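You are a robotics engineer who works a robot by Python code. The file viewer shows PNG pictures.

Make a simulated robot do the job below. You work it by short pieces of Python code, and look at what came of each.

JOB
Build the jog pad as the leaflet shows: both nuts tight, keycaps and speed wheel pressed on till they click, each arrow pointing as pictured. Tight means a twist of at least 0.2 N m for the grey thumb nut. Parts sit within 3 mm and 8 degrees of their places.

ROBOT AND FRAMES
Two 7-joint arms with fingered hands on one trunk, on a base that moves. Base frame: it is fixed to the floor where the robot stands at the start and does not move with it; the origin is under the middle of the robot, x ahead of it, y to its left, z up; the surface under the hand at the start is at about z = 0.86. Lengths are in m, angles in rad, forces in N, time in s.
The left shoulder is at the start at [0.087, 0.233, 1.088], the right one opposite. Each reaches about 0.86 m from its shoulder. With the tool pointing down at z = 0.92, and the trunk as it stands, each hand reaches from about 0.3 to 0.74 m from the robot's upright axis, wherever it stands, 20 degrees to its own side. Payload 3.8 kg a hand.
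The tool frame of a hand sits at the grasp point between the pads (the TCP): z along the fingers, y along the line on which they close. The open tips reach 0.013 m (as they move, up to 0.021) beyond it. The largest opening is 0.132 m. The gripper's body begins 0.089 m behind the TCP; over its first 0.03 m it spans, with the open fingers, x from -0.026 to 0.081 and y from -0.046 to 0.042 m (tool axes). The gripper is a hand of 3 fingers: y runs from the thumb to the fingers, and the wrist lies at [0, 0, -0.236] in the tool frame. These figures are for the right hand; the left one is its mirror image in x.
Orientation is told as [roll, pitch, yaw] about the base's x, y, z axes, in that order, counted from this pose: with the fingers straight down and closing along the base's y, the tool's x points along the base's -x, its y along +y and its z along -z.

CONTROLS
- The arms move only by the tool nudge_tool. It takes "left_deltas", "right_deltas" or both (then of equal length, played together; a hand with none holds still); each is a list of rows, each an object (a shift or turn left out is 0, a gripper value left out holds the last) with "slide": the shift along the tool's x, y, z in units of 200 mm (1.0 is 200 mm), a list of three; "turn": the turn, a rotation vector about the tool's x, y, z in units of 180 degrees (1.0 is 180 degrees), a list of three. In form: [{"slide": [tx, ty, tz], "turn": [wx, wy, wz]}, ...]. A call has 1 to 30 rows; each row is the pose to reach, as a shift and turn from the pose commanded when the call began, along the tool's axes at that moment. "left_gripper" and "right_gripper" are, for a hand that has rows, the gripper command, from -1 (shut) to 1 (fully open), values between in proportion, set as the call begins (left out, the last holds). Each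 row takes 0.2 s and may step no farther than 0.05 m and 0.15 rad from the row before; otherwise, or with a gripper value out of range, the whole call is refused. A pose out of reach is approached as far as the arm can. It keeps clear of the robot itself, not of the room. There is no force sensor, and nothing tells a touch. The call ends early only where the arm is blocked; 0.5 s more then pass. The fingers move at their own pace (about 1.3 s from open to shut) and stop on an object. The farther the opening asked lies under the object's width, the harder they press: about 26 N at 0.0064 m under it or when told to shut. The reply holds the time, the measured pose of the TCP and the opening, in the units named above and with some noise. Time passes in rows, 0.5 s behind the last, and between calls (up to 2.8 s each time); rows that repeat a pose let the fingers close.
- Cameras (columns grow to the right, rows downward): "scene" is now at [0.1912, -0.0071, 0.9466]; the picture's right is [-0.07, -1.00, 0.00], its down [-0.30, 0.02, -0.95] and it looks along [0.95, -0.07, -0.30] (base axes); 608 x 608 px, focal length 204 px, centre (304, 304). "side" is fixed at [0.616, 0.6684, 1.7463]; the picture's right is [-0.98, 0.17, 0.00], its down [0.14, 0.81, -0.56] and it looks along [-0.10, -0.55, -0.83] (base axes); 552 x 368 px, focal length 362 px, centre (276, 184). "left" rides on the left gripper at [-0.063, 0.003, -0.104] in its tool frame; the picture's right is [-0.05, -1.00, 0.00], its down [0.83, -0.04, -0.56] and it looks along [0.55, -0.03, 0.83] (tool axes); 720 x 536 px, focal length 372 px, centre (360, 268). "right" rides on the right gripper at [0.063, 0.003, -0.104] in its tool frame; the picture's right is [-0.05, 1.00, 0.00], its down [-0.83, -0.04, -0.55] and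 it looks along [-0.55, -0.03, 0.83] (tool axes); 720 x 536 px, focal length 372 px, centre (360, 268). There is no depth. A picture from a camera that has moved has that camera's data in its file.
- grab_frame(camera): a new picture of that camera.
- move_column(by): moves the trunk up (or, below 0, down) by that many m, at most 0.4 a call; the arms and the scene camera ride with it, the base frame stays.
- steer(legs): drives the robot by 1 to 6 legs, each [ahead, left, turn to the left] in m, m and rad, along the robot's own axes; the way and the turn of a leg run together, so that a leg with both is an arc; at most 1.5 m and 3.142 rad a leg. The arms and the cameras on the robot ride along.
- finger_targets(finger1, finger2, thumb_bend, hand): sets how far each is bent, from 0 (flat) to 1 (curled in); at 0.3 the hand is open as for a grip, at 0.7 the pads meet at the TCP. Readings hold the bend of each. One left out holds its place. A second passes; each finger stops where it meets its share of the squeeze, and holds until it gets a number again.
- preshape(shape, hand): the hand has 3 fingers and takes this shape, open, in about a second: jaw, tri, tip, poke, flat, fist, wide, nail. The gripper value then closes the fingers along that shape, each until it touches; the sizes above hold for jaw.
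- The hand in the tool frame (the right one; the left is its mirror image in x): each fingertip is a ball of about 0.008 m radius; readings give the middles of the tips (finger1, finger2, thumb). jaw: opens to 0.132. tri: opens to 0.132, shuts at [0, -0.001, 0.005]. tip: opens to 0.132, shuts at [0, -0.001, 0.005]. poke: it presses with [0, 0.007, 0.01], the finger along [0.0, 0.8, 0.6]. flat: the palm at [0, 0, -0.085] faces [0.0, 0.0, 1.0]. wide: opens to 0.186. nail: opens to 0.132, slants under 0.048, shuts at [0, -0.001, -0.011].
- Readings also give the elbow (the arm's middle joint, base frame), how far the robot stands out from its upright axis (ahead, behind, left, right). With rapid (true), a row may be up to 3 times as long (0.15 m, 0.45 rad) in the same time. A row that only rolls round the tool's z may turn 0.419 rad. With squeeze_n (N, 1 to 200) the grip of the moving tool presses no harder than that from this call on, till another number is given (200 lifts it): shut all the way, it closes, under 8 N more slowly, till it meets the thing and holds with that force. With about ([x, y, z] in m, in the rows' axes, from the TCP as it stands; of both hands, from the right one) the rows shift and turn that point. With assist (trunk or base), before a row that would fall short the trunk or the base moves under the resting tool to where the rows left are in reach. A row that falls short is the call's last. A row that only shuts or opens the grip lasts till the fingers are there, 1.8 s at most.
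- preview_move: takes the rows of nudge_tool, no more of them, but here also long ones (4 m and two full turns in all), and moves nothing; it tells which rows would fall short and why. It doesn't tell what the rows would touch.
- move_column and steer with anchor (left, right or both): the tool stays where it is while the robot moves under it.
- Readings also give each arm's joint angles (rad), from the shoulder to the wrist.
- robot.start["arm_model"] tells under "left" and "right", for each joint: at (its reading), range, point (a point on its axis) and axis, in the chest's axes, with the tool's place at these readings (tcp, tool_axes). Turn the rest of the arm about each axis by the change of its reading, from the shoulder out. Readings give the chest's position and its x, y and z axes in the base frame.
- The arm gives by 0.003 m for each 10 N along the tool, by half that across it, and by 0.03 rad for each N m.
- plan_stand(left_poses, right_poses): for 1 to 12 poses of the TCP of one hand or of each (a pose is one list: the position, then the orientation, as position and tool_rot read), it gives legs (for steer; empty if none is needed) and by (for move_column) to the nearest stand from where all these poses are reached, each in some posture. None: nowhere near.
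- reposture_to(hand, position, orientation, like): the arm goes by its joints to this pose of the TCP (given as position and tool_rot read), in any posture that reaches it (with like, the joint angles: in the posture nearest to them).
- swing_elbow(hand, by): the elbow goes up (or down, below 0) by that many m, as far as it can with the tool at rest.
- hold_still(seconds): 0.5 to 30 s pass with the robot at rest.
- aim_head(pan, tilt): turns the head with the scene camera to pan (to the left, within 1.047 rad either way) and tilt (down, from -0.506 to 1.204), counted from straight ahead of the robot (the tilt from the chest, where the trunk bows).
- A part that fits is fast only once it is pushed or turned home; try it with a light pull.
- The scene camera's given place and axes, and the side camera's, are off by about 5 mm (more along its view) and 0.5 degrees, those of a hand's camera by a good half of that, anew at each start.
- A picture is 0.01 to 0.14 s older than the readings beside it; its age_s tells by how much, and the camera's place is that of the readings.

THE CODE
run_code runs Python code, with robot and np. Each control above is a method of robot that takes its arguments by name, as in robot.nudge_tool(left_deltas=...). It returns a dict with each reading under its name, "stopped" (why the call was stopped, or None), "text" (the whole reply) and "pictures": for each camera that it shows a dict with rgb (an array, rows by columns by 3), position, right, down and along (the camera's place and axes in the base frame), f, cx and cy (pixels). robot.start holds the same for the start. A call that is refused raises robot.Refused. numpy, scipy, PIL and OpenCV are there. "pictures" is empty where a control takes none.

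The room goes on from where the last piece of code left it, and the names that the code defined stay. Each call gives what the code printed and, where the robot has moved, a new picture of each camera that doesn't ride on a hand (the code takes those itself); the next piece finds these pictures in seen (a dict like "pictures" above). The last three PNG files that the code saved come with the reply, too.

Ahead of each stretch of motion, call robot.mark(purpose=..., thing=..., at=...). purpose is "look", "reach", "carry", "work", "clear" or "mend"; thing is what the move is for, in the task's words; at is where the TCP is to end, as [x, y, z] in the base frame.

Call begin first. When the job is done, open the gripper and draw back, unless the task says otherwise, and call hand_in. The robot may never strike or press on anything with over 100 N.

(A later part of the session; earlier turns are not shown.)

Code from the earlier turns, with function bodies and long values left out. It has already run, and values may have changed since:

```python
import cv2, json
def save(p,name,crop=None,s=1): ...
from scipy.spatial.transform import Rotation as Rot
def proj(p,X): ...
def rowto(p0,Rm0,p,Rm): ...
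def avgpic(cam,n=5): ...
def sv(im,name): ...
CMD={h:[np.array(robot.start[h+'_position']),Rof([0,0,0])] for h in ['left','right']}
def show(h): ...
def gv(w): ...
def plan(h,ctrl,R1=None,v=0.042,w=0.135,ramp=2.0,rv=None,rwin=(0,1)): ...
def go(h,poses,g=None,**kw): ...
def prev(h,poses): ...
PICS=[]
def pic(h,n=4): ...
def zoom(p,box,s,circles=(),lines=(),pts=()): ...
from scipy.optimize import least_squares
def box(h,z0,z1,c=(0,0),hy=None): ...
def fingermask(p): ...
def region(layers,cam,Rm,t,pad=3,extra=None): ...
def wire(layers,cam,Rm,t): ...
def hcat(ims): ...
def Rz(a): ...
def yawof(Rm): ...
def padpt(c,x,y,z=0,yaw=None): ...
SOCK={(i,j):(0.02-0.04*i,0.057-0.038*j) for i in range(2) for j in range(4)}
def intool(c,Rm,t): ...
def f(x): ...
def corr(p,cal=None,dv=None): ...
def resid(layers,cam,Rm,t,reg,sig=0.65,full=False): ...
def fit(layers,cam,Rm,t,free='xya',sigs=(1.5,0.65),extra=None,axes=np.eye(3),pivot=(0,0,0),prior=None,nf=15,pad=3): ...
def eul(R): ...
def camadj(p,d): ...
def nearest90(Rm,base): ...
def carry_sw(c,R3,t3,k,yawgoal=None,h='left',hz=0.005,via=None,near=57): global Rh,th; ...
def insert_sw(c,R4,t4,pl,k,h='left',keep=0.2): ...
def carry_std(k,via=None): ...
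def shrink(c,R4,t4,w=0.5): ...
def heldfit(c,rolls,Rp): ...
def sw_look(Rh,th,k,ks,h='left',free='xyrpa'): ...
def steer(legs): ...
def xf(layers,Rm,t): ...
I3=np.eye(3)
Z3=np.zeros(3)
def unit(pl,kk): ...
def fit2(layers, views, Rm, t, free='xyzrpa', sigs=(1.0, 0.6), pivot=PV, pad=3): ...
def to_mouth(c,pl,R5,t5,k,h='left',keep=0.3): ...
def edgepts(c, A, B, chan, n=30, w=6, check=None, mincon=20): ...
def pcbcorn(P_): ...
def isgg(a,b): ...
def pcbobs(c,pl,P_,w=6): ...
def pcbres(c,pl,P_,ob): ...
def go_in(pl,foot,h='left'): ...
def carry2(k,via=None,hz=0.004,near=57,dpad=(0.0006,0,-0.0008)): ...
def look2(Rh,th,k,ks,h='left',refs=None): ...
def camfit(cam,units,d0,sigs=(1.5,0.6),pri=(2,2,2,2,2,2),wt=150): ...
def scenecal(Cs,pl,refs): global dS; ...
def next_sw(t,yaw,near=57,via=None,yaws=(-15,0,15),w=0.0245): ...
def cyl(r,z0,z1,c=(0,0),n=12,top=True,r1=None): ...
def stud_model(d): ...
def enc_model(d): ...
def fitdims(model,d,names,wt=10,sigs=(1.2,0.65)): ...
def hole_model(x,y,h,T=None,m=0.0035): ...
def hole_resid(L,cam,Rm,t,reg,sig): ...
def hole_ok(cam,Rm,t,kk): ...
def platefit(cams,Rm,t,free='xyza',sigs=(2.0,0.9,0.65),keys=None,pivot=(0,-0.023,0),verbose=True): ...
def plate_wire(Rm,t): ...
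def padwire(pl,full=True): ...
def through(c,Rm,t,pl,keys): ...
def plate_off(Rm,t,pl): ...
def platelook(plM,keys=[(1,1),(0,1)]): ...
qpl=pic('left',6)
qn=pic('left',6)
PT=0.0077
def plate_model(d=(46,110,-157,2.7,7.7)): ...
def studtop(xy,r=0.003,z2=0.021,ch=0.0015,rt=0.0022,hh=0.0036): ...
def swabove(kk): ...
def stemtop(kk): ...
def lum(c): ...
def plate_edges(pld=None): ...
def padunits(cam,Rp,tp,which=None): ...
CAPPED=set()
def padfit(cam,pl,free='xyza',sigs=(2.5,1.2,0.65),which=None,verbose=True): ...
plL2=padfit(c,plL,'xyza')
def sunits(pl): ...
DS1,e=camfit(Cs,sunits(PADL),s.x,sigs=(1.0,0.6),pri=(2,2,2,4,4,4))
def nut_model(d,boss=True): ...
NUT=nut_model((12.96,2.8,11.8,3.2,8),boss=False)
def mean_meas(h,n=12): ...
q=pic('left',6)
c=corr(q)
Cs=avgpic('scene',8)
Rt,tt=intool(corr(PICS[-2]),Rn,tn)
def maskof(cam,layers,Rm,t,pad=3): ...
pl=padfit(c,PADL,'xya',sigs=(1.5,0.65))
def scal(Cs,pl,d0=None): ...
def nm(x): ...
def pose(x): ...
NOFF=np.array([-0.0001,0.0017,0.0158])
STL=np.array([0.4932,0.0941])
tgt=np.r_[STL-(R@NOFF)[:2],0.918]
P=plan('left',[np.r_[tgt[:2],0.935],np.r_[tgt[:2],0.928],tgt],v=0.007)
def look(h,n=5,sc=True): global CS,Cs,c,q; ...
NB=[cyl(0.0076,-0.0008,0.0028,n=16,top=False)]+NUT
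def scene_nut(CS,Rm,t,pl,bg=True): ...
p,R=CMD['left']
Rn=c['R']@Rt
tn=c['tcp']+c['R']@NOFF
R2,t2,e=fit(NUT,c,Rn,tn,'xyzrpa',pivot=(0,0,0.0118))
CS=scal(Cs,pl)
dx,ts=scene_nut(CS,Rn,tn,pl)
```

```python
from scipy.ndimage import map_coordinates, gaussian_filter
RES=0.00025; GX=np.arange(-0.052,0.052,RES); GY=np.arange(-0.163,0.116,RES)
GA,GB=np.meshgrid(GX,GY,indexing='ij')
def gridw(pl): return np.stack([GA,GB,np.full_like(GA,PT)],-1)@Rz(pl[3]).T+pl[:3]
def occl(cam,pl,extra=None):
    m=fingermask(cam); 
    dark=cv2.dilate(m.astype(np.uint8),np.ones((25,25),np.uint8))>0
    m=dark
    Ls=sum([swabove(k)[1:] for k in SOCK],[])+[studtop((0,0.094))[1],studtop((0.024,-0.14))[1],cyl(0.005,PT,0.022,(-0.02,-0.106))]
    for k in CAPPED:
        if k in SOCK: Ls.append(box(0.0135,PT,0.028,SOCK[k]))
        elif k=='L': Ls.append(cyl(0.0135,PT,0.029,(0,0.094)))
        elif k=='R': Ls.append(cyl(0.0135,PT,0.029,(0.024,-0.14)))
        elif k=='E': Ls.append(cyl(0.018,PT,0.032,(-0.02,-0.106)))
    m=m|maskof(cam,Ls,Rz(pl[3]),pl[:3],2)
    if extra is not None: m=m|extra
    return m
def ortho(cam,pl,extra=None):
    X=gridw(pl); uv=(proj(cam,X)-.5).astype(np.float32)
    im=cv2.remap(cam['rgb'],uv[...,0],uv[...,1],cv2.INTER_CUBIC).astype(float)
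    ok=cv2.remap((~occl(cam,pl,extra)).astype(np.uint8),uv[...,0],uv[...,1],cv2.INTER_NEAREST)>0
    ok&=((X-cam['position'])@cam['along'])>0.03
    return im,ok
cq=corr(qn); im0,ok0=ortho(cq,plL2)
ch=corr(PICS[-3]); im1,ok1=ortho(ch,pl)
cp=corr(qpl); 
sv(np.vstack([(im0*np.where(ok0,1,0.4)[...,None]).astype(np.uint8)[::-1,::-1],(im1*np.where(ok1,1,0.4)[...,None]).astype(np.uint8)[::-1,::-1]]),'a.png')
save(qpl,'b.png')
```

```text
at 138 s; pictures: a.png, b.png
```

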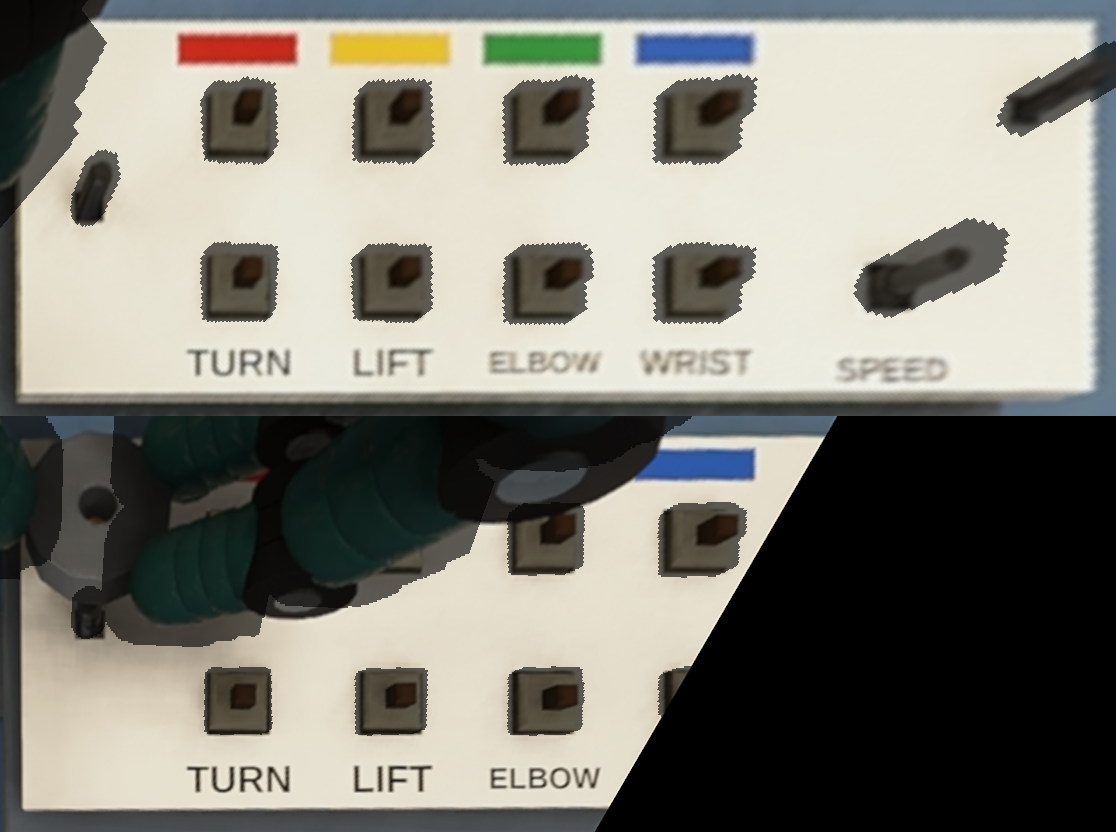

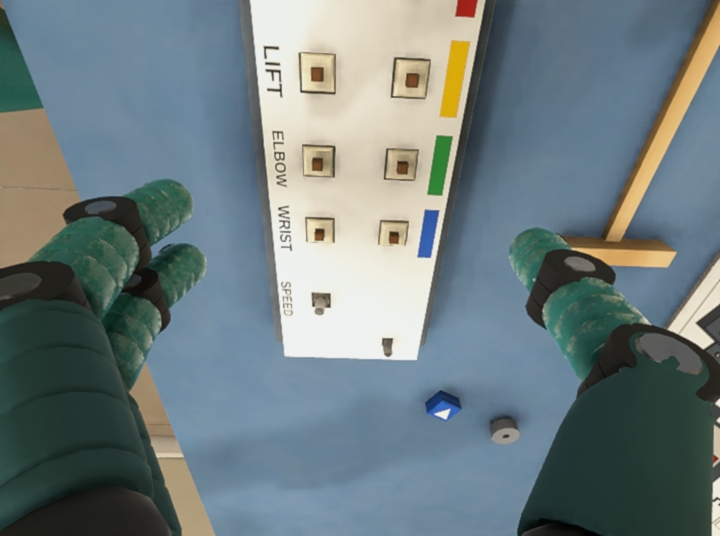

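```python
def mkref(cam,pl,extra=None):
    im,ok=ortho(cam,pl,extra); g=im@np.array([0.25,0.35,0.4])
    return dict(g=g,ok=ok)
def track(cam,pl,refs,free='xyza',extra=None,sigs=(4,1.8),verbose=True,ret=False):
    idx=['xyzrpa'.index(c_) for c_ in free]; Rm=Rz(pl[3]); t=np.array(pl[:3],float)
    gimg=cam['rgb'].astype(float)@np.array([0.25,0.35,0.4]); oc=occl(cam,pl,extra)
    piv=np.array([0,-0.02,PT])
    def ap(dx):
        v=np.zeros(6);v[idx]=dx; Rn=Rot.from_rotvec(v[3:]*0.01).as_matrix()@Rm
        return Rn,t+v[:3]*1e-3+Rm@piv-Rn@piv
    G=np.stack([GA,GB,np.full_like(GA,PT)],-1)[::2,::2]
    def warp(Rn,tn,sig):
        uv=(proj(cam,G@Rn.T+tn)-.5)
        return gaussian_filter(map_coordinates(gimg,[uv[...,1],uv[...,0]],order=1,mode='nearest'),sig/2),uv
    for it,sig in enumerate(list(sigs)+[sigs[-1]]):
        cur,uv=warp(Rm,t,sig); uv=uv.astype(np.float32)
        okc=(cv2.remap((~oc).astype(np.uint8),uv[...,0],uv[...,1],cv2.INTER_NEAREST)>0)&(((G@Rm.T+t-cam['position'])@cam['along'])>0.03)
        pats=[]; n=20
        rg=[(gaussian_filter(r['g'],sig)[::2,::2],r['ok'][::2,::2]) for r in refs]
        for i in range(0,G.shape[0]-n+1,n//2-1):
            for j in range(0,G.shape[1]-n+1,n//2):
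                sl=(slice(i,i+n),slice(j,j+n))
                if not okc[sl].all(): continue
                for g,ok in rg:
                    if ok[sl].all() and g[sl].std()>10:
                        a=(g[sl]-g[sl].mean())/g[sl].std(); b=(cur[sl]-cur[sl].mean())/(cur[sl].std()+1e-6)
                        if (a*b).mean()>(0.5,0.85,0.93)[min(it,2)]: pats.append((sl,a))
                        break
        def f(dx):
            cur,_=warp(*ap(dx),sig)
            return np.concatenate([((cur[sl]-cur[sl].mean())/(cur[sl].std()+1e-6)-a).ravel() for sl,a in pats])
        if len(pats)<4: print('few patches'); return None
        s=least_squares(f,np.zeros(len(idx)),loss='soft_l1',f_scale=0.3,max_nfev=8,xtol=1e-3,diff_step=None,x_scale=1.0); Rm,t=ap(s.x)
    out=np.r_[t,Rot.from_matrix(Rm).as_euler('xyz')[2]]
    if verbose: print('track',(out*1000).round(2),(Rot.from_matrix(Rm).as_euler('xyz')[:2]*1000).round(1),len(pats),np.sqrt(np.mean(s.fun**2)).round(3))
    return (Rm,t) if ret else out
PADL=pl.copy()
REFH=mkref(ch,PADL,maskof(ch,NB,ch['R']@Rt,ch['tcp']+ch['R']@NOFF,4))
def nutmask(c,off=None): return maskof(c,NB,c['R']@Rt,c['tcp']+c['R']@(NOFF if off is None else off),5)
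for i in (-3,-2,-1):
    cc=corr(PICS[i]); print(cc['tcp']); track(cc,PADL,[REFH],extra=nutmask(cc)); track(cc,PADL,[REFH],'xyzrpa',extra=nutmask(cc))
Rq,tq=track(cq,PADL,[REFH],'xyzrpa',ret=True); plq=track(cq,PADL,[REFH])
```

```text
[0.4946 0.096  0.9448]
track [ 476.88    1.66  884.08 -174.43] [0. 0.] 126 0.034
track [ 476.88    1.65  884.06 -174.46] [-0.5  0.2] 126 0.033
[0.4937 0.0957 0.918 ]
track [ 477.28    2.06  884.31 -174.53] [0. 0.] 86 0.071
track [ 477.28    2.1   884.23 -174.12] [0.2 2.9] 87 0.071
[0.4937 0.0957 0.915 ]
track [ 476.87    2.12  883.72 -174.52] [0. 0.] 84 0.068
track [ 476.85    2.15  883.65 -174.32] [0.5 2.5] 84 0.067
track [ 477.26    2.22  884.29 -175.04] [ 7.5 -0.2] 76 0.217
track [ 477.5     1.49  883.59 -177.56] [0. 0.] 77 0.229
at 138 s; pictures: none, as the robot has not moved
```

```python
def mkref2(cam,Rm,t,pl,extra=None):
    X=np.stack([GA,GB,np.full_like(GA,PT)],-1)@Rm.T+t; uv=(proj(cam,X)-.5).astype(np.float32)
    im=cv2.remap(cam['rgb'],uv[...,0],uv[...,1],cv2.INTER_CUBIC).astype(float)
    ok=cv2.remap((~occl(cam,pl,extra)).astype(np.uint8),uv[...,0],uv[...,1],cv2.INTER_NEAREST)>0
    return dict(g=im@np.array([0.25,0.35,0.4]),ok=ok&(((X-cam['position'])@cam['along'])>0.03))
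Rq,tq=track(cq,PADL,[REFH],'xya',ret=True)
REFQ=mkref2(cq,Rq,tq,PADL)
def screw(h,axis,off,ang,dz,step=0.3,dz0=0.0,ramp=1.5):
    # turn the tool by ang about the vertical through `axis` (nut centre = off in the tool), sinking dz0 at once and dz along the way
    p0,R0_=CMD[h]; a0=(p0+R0_@off)[:2]
    T=abs(ang)/step; N=max(2,int(np.ceil(T+min(ramp,T)))); a=min(ramp,N/2)
    tt=np.linspace(0,N,N*50+1); S_=np.cumsum(np.minimum(1,np.minimum(tt,N-tt)/a)); S_/=S_[-1]
    out=[]
    for i in range(1,N+1):
        f=S_[i*50]; R=Rz(ang*f)@R0_; k=min(1,i/2)
        ax=a0+(np.array(axis)-a0)*min(1,i/4 if N>=4 else i/N)
        out.append((np.r_[ax-(R@off)[:2],p0[2]+dz0*k+dz*f],R))
    return out
STL=np.array([0.4932,0.0943])
P=screw('left',STL,NOFF,-np.pi,-0.0007,step=0.3,dz0=-0.0008); print(len(P))
robot.mark(purpose='work',thing='grey thumb nut (left)',at=P[-1][0].tolist())
try:
    go('left',P); show('left')
except robot.Refused as e: print('REF',e)
```

```text
track [ 477.24    1.76  884.1  -178.94] [0. 0.] 74 0.23
12
t 140.4 left [0.4903 0.0923 0.9139] [-0.003  0.    -0.266] err mm [-2.4 -0.4  0.4] rot err [-0.0029  0.0008  0.0019] w 0.0185 bend [0.65, 0.66, 0.65] tips [[-12.2, 17.4, 4.6], [12.0, 15.6, 5.6], [-0.2, -17.0, 4.4]] q [2.131, 1.025, -1.407, 1.885, -1.342, 1.506, -0.476]
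at 140 s; pictures: scene, side
```

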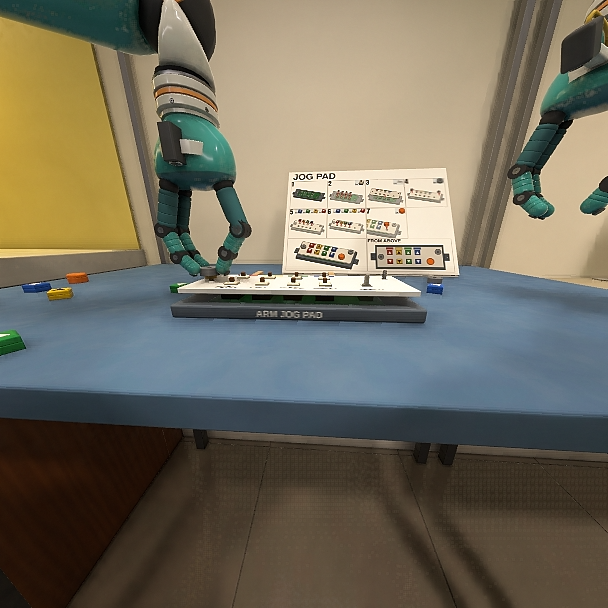

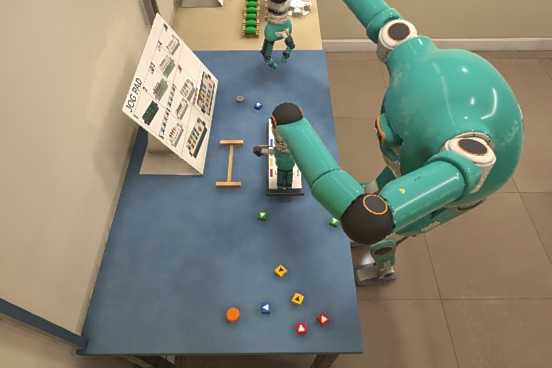

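```python
def nutlook(h,pl,refs,xy,name='a.png'):
    global R2,t2,CS
    look(h)
    Rn=c['R']@Rt; tn=c['tcp']+c['R']@NOFF
    R2,t2,e=fit(NUT,c,Rn,tn,'xyza',pivot=(0,0,0.0118)); Ri,ti=intool(c,R2,t2)
    print('cmd',c['tcp'],round(np.degrees(yawof(c['R'])),1) if 'yawof' in globals() else '','nut',t2,'in tool',(ti*1000).round(2),'turn in hand',np.degrees(Rot.from_matrix(Ri@Rt.T).as_rotvec()[2]).round(2),round(e,1))
    pt=track(c,pl,refs,extra=nutmask(c))
    if pt is not None:
        d=padpt(pt[:3],*xy,0,pt[3])-padpt(pl[:3],*xy,0,pl[3]); print('hand off cmd mm',(-d*1000).round(2),'yaw mrad',round(-(pt[3]-pl[3])*1000,1))
    CS=scal(Cs,pl); uv=proj(CS,padpt(pl[:3],*xy,0.015,pl[3]))
    sv(hcat([zoom(c,(180,130,540,400),3),zoom(CS,(uv[0]-25,uv[1]-22,uv[0]+25,uv[1]+18),18)]),name)
    return pt
pt=nutlook('left',PADL,[REFH,REFQ],(0,0.094)); print(scene_nut(CS,c['R']@Rt,c['tcp']+c['R']@NOFF,PADL)); save(c,'b.png')
```

```text
cmd [0.4927 0.0927 0.9135] 9433.8 nut [0.4932 0.0937 0.8984] in tool [-0.26  1.12 15.12] turn in hand -4.59 6.4
track [ 476.01    0.66  883.8  -179.39] [0. 0.] 63 0.238
hand off cmd mm [0.41 1.09 0.3 ] yaw mrad 5.0
scene [ 4.3  1.3 -3.6 -0.8  5.1 -8.2] 21.2
(array([ 0.0257, -0.1873]), array([0.4932, 0.0943, 0.8975]))
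at 140 s; pictures: a.png, b.png
```

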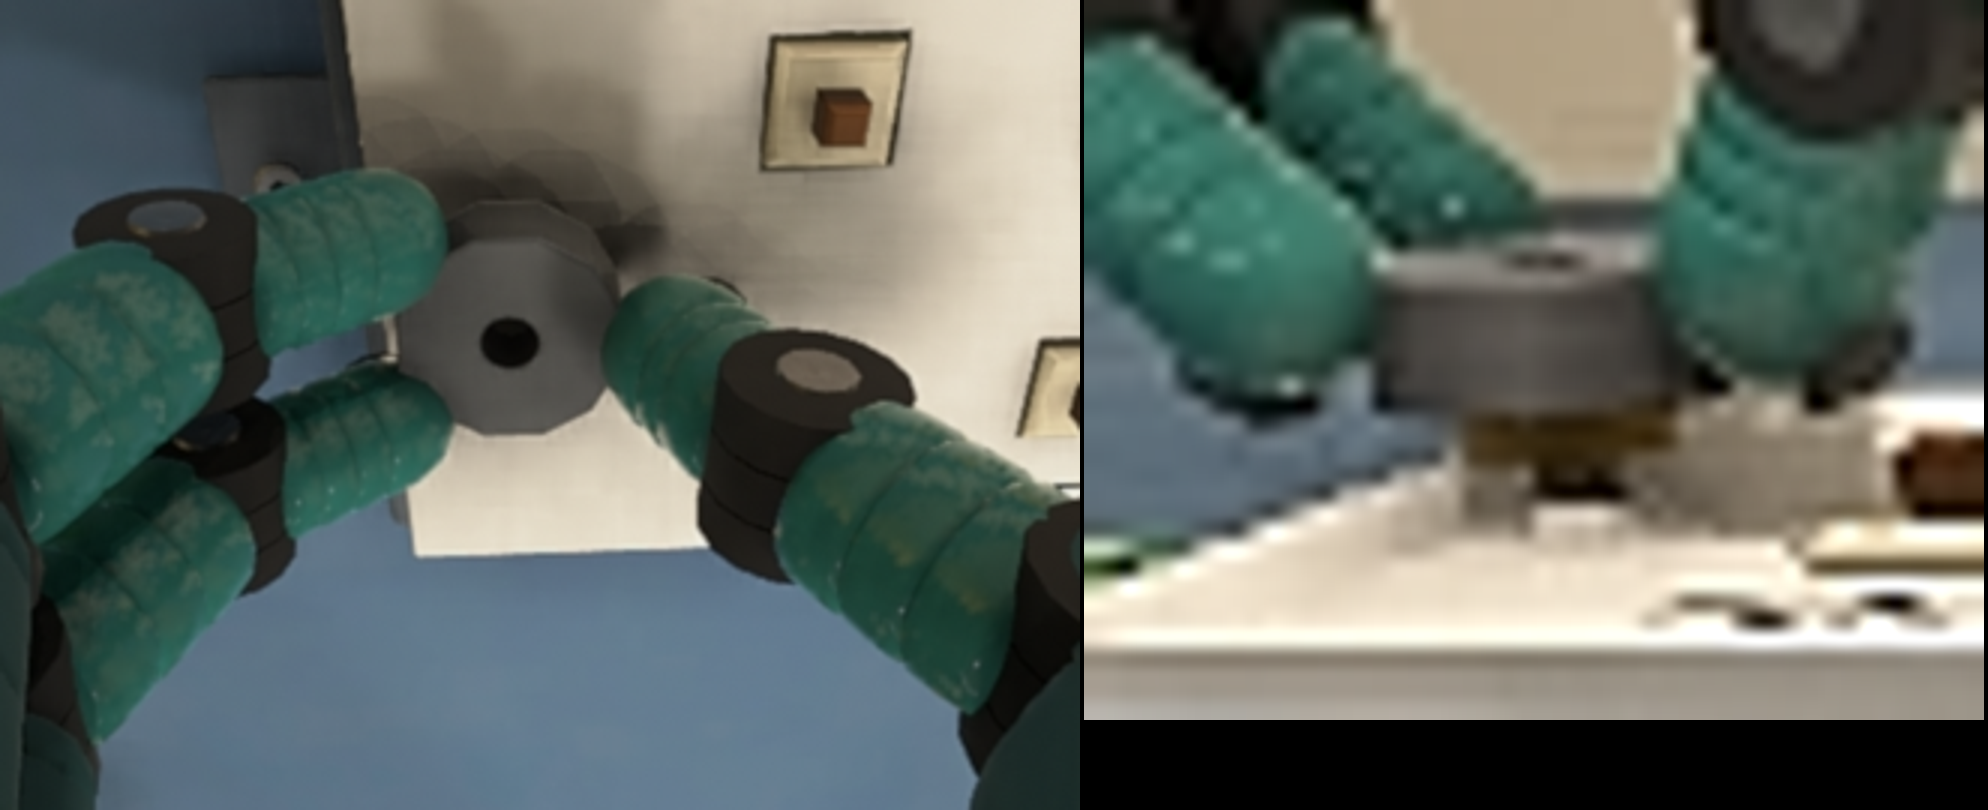

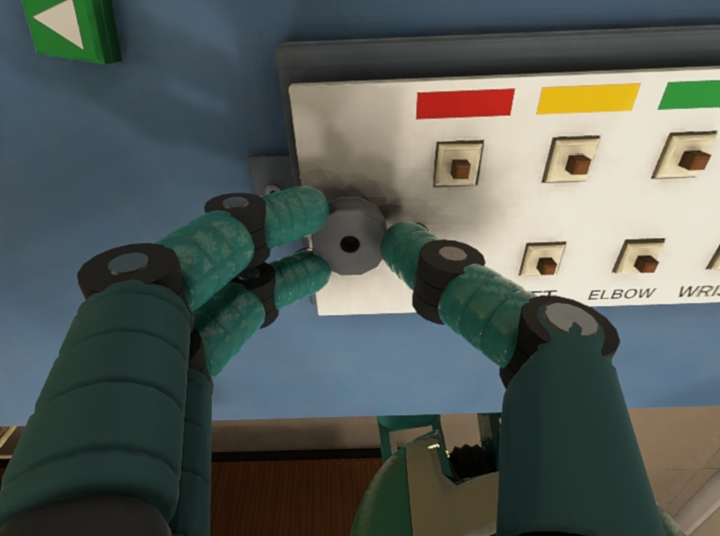

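```python
P=screw('left',STL+[-0.0001,-0.0004],NOFF,-np.radians(135),-0.0011,step=0.35); print(len(P)); print(prev('left',P))
go('left',P); show('left')
pt=nutlook('left',PADL,[REFH,REFQ],(0,0.094)); print(scene_nut(CS,c['R']@Rt,c['tcp']+c['R']@NOFF,PADL)); save(c,'b.png')
```

```text
9
every row is in reach
left fingertips at the last pose, as now bent (base frame): [[0.489, 0.074, 0.908], [0.51, 0.087, 0.908], [0.483, 0.11, 0.909]]
t 142.5 left [0.4909 0.0957 0.9139] [ 0.006  0.001 -2.625] err mm [-1.4  0.3  1.5] rot err [-0.0047 -0.0038 -0.0009] w 0.0188 bend [0.65, 0.66, 0.65] tips [[-12.2, 17.4, 4.6], [11.8, 15.6, 4.6], [-0.2, -17.0, 4.4]] q [2.021, 1.018, -1.257, 1.892, -1.401, 1.6, -2.82]
cmd [0.4923 0.0954 0.9124] 1698.8 nut [0.4913 0.0935 0.8997] in tool [-1.83  1.19 12.71] turn in hand -3.68 4.2
track [ 475.5     1.88  884.16 -182.43] [0. 0.] 57 0.136
hand off cmd mm [ 0.64 -0.07 -0.06] yaw mrad 8.0
scene [ 4.3  1.3 -3.2 -0.8  7.4 -8.3] 21.4
(array([-0.2038,  0.3138]), array([0.4932, 0.0937, 0.8969]))
at 142 s; pictures: scene, side, a.png, b.png
```

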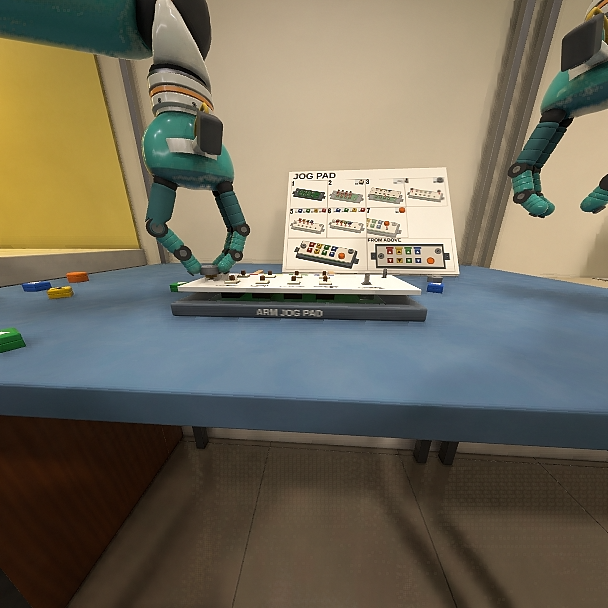

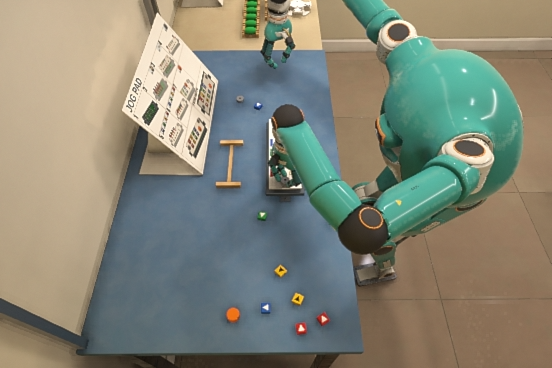

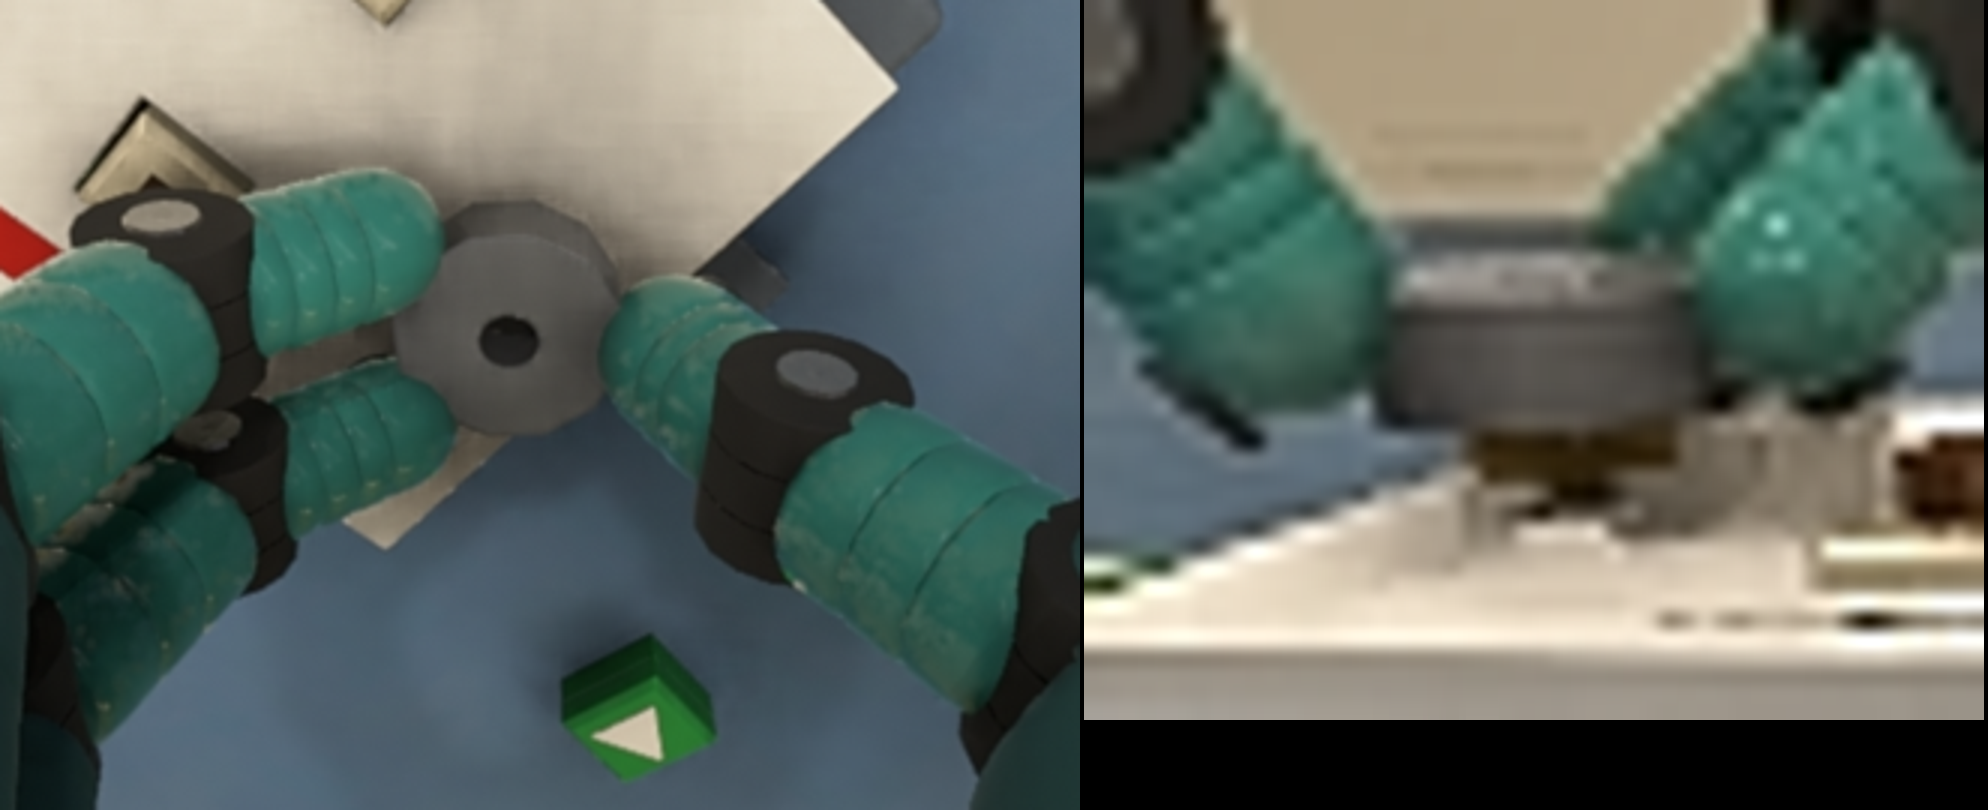

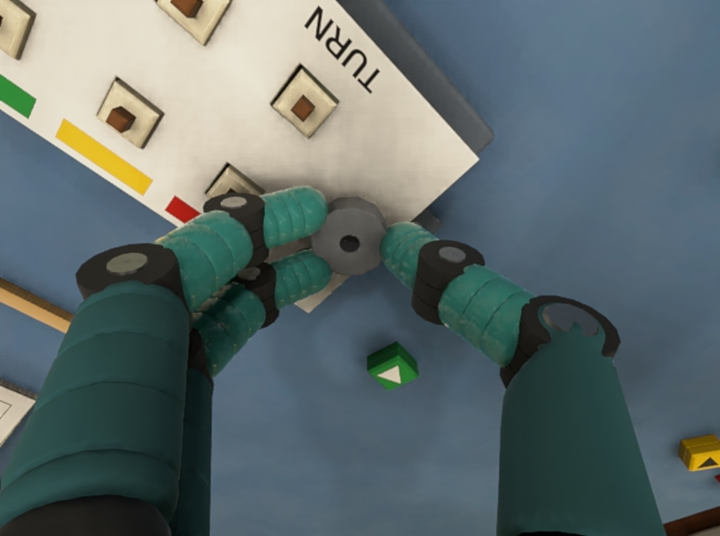

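```python
print([ (j['range']) for j in robot.start['arm_model']['left']['joints']] if 'joints' in robot.start['arm_model']['left'] else robot.start['arm_model']['left'])
def tiny(h,n=2,dz=0.0002):
    p,R=CMD[h]; return [(p+np.array([0,0,dz*(i+1)/n]),Rz(0.0)@R) for i in range(n)]
def wind(h,axis,off,ang,dz,step=0.4):
    P=screw(h,axis,off,ang,dz,step=step); p,R=CMD[h]
    return [(p+np.array([0,0,0.0003]),Rz(0.004*np.sign(ang))@R)]+P
NOFF=np.array([-0.0001,0.0015,0.0150])
P=wind('left',STL,NOFF,np.radians(334),-0.0003); print(len(P)); print(prev('left',P))
```

```text
{'at': [2.35096, 1.37043, -1.15296, 1.71479, -1.07373, 2.00992, -0.5517], 'range': [[-1.15192, 2.96706], [-0.40143, 2.56563], [-2.56563, 2.56563], [0.03491, 2.51327], [-2.86234, 2.86234], [-2.00713, 2.00713], [-3.00197, 3.00197]], 'point': [[0.02, 0.1739, 0.0], [0.0345, 0.2326, 0.0332], [0.0675, 0.3041, 0.0894], [0.1529, 0.4509, 0.241], [0.1862, 0.3964, 0.3175], [0.2333, 0.2406, 0.4378], [0.2581, 0.2405, 0.3887]], 'axis': [[0.0, -0.9553, -0.2955], [-0.7034, -0.2101, 0.6791], [-0.341, -0.7385, -0.5816], [0.8959, -0.068, -0.439], [-0.2328, 0.7698, -0.5943], [0.7598, 0.5254, 0.383], [-0.4505, 0.0007, 0.8928]], 'slides': [False, False, False, False, False, False, False], 'tcp': [0.3398, 0.2404, 0.2268], 'tool_axes': [[-0.8928, -0.0014, -0.4505], [-0.001, 1.0, -0.0012], [0.4505, -0.0007, -0.8928]]}
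18
left hand would fall short: row 11, 12, 13, 14, 15, 16, 17, 18 (row 11: joint 7 at its end (1 is at the shoulder); short by 0.0 m and 2.601 rad; another posture of the arm reaches the last pose; with assist the robot looks for a place from which the rows are in reach)
left fingertips at the last pose, as now bent (base frame): [[0.481, 0.078, 0.908], [0.505, 0.081, 0.908], [0.491, 0.112, 0.909]]
at 142 s; pictures: scene, side
```

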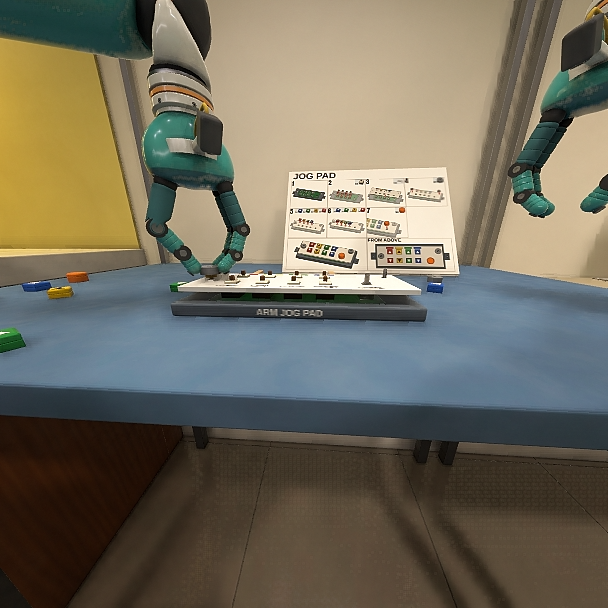

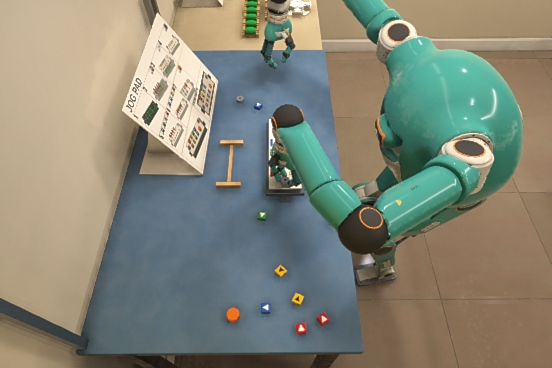

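```python
def rows(h,poses):
    out=[]; last=np.zeros(3)
    for p,R in poses:
        r=rowto(CMD[h][0],CMD[h][1],p,R); v=np.array(r['turn']); n=np.linalg.norm(v)
        if n>1e-6:
            cands=[v*(1+2*k/n) for k in (-1,0,1)]; v=min(cands,key=lambda x:np.linalg.norm(x-last))
        last=v; out.append({'slide':r['slide'],'turn':[float(x) for x in v]})
    return out
print([round(r['turn'][2],2) for r in rows('left',P)]); print(prev('left',P))
```

```text
[-0.0, -0.04, -0.15, -0.27, -0.39, -0.51, -0.63, -0.75, -0.87, -0.99, -1.11, -1.23, -1.35, -1.47, -1.59, -1.71, -1.82, -1.86]
every row is in reach
left fingertips at the last pose, as now bent (base frame): [[0.481, 0.078, 0.908], [0.505, 0.081, 0.908], [0.491, 0.112, 0.909]]
at 142 s; pictures: scene, side
```

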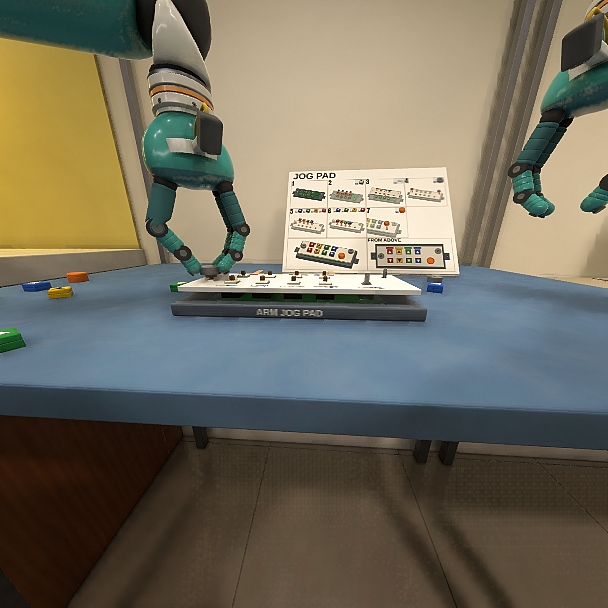

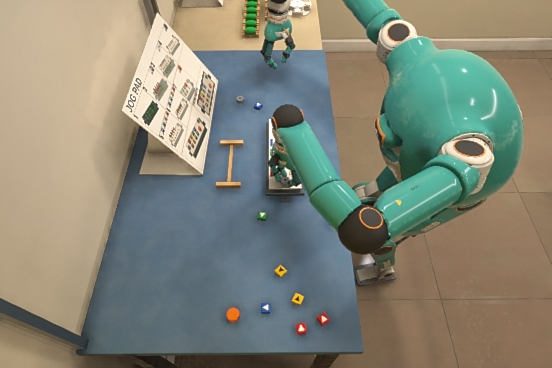

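```python
robot.mark(purpose='work',thing='grey thumb nut (left)',at=P[-1][0].tolist())
go('left',P,g=gv(0.028)); show('left')
pt=nutlook('left',PADL,[REFH,REFQ],(0,0.094)); print(scene_nut(CS,R2,np.r_[STL,0.897],PADL))
```

```text
t 146.4 left [0.492  0.0948 0.9135] [ 0.002  0.006 -3.069] err mm [-1.2 -1.   1.4] rot err [-0.0016 -0.0061  0.0089] w 0.0286 bend [0.62, 0.62, 0.61] tips [[-12.4, 21.8, 4.5], [11.6, 21.2, 5.1], [0.2, -23.7, 3.9]] q [2.375, 1.038, -1.717, 1.89, -1.216, 1.321, 2.943]
cmd [0.4932 0.0958 0.9121] 209.1 nut [0.4916 0.0944 0.899 ] in tool [-1.68  1.3  13.06] turn in hand -2.47 5.7
track [ 475.42    2.16  884.79 -180.74] [0. 0.] 69 0.101
hand off cmd mm [ 0.87 -0.38 -0.69] yaw mrad 6.3
scene [ 3.9  1.3 -3.6 -0.4  5.1 -8.3] 21.2
(array([-0.4736,  0.0626]), array([0.4933, 0.0939, 0.8971]))
at 146 s; pictures: scene, side, a.png
```

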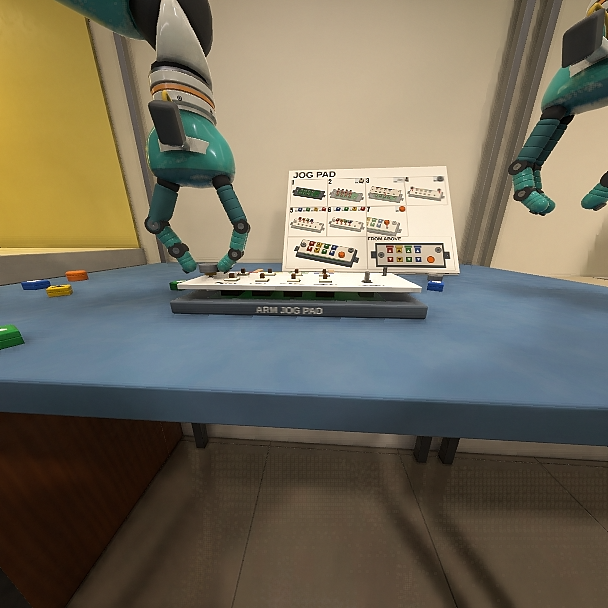

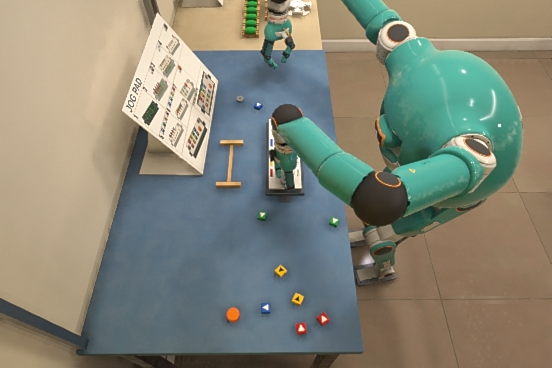

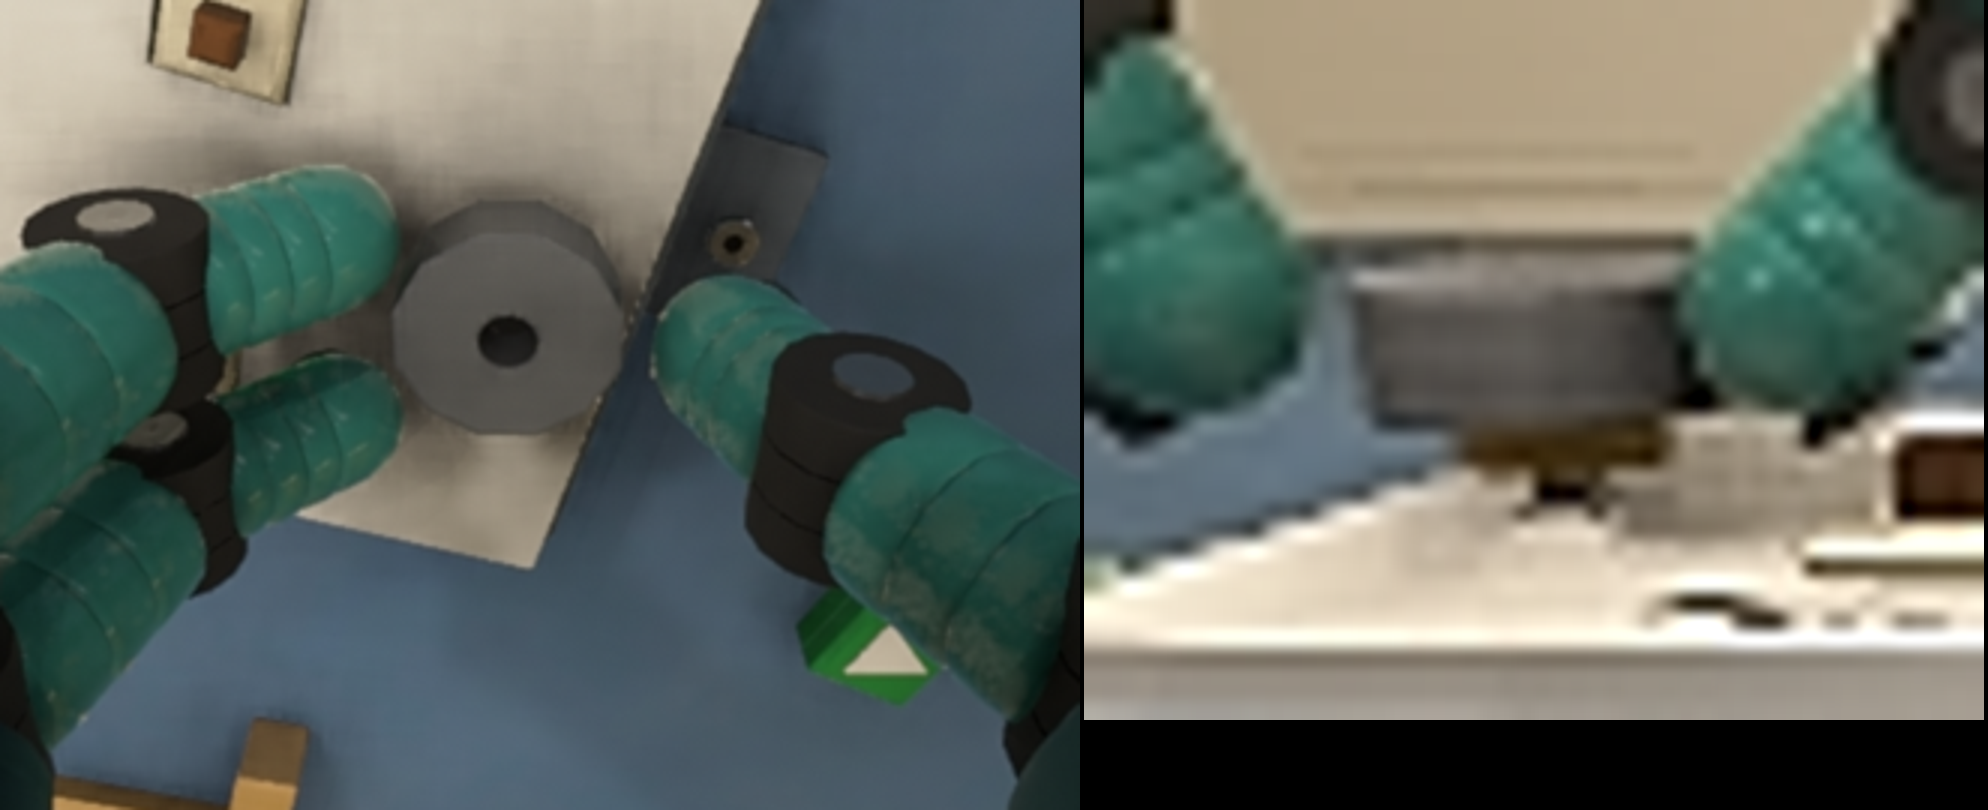

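```python
def stroke(h,axis,off,ang,dz,step=0.38,pre=2):
    P=screw(h,axis,off,ang,dz,step=step); p,R=CMD[h]
    return [(p,Rz(-0.006*(i+1))@R) for i in range(pre)]+P
P=stroke('left',STL+[-0.0004,-0.0001],NOFF,-np.radians(330),-0.0019); print(len(P))
robot.mark(purpose='work',thing='grey thumb nut (left)',at=P[-1][0].tolist())
go('left',P,g=gv(0.014),squeeze_n=16); show('left')
pt=nutlook('left',PADL,[REFH,REFQ],(0,0.094)); print(scene_nut(CS,R2,np.r_[STL,0.895],PADL))
```

```text
19
t 150.6 left [0.4915 0.0952 0.9111] [ 0.006  0.003 -2.551] err mm [-0.6 -0.3  0.9] rot err [-0.0033 -0.0058  0.0033] w 0.0184 bend [0.65, 0.66, 0.65] tips [[-12.1, 16.1, 5.3], [11.9, 15.7, 4.1], [-0.6, -15.6, 3.1]] q [2.025, 1.018, -1.274, 1.895, -1.405, 1.587, -2.747]
cmd [0.4921 0.0955 0.9102] 1928.0 nut [0.4915 0.0933 0.8989] in tool [-1.65  1.53 11.3 ] turn in hand -1.57 4.1
track [ 475.89    1.65  884.55 -179.52] [0. 0.] 61 0.141
hand off cmd mm [ 0.51  0.1  -0.45] yaw mrad 5.1
scene [ 4.3  1.3 -3.6 -0.8  5.2 -8.3] 20.7
(array([-1.0416,  0.9924]), array([0.4935, 0.0933, 0.896 ]))
at 151 s; pictures: scene, side, a.png
```

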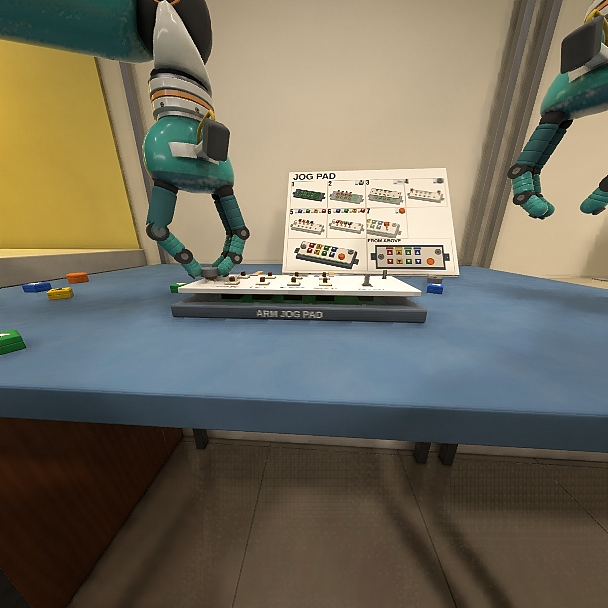

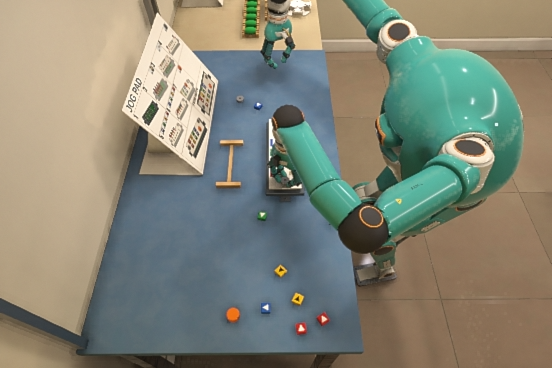

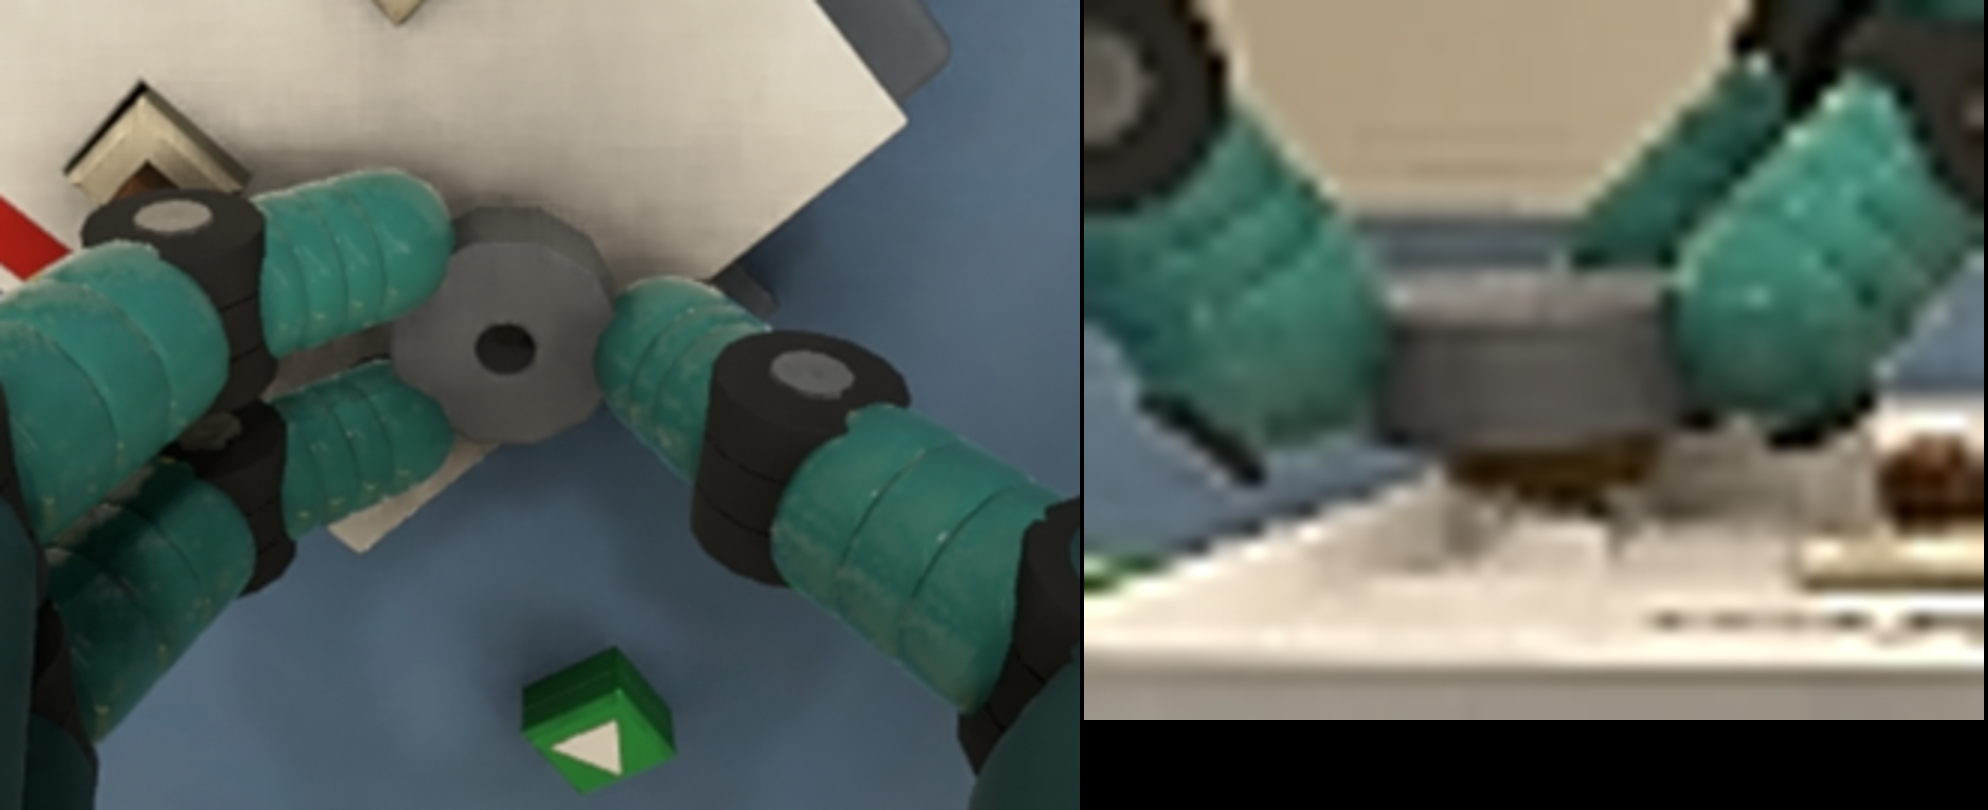

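```python
def nutz(c,pl,refs,xy,z0,verbose=True):
    pt=track(c,pl,refs,extra=nutmask(c),verbose=False)
    t=padpt(pt[:3],*xy,z0,pt[3]); Rn=c['R']@Rt
    c['fm']=fingermask(c)
    R_,t_,e=fit(NUT,c,Rn,t,'xya',sigs=(1.5,0.65))
    # slide along the line of sight to the stud's axis
    top=t_+[0,0,0.0118]; d=top-c['position']; k=((t[:2]-c['position'][:2])@d[:2])/(d[:2]@d[:2]); X=c['position']+k*d
    z=X[2]-pt[2]-PT
    if verbose: print('yaw',round(yawof(c['R']),1),'nut top over plate mm',round(z*1000,2),'side',round(np.cross(np.r_[d[:2],0]/np.linalg.norm(d[:2]),np.r_[(X-t)[:2],0])[2]*1000,2),'nut yaw',round(eul(R_)[2]%30,1),round(e,1))
    return z
for i,z0 in ((-6,0.017),(-5,0.015),(-4,0.0135),(-3,0.013),(-2,0.013),(-1,0.012)):
    nutz(corr(PICS[i]),PADL,[REFH,REFQ],(0,0.094),z0)
```

```text
yaw -15.3 nut top over plate mm 22.22 side -0.81 nut yaw 28.3 5.0
yaw -15.3 nut top over plate mm 20.47 side -0.7 nut yaw 28.5 4.3
yaw 164.7 nut top over plate mm 18.35 side -0.62 nut yaw 4.0 6.5
yaw 29.7 nut top over plate mm 16.88 side -0.1 nut yaw 19.9 4.5
yaw 3.7 nut top over plate mm 16.97 side -0.19 nut yaw 20.7 5.7
yaw 33.7 nut top over plate mm 15.94 side -0.02 nut yaw 20.0 4.3
at 151 s; pictures: none, as the robot has not moved
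```

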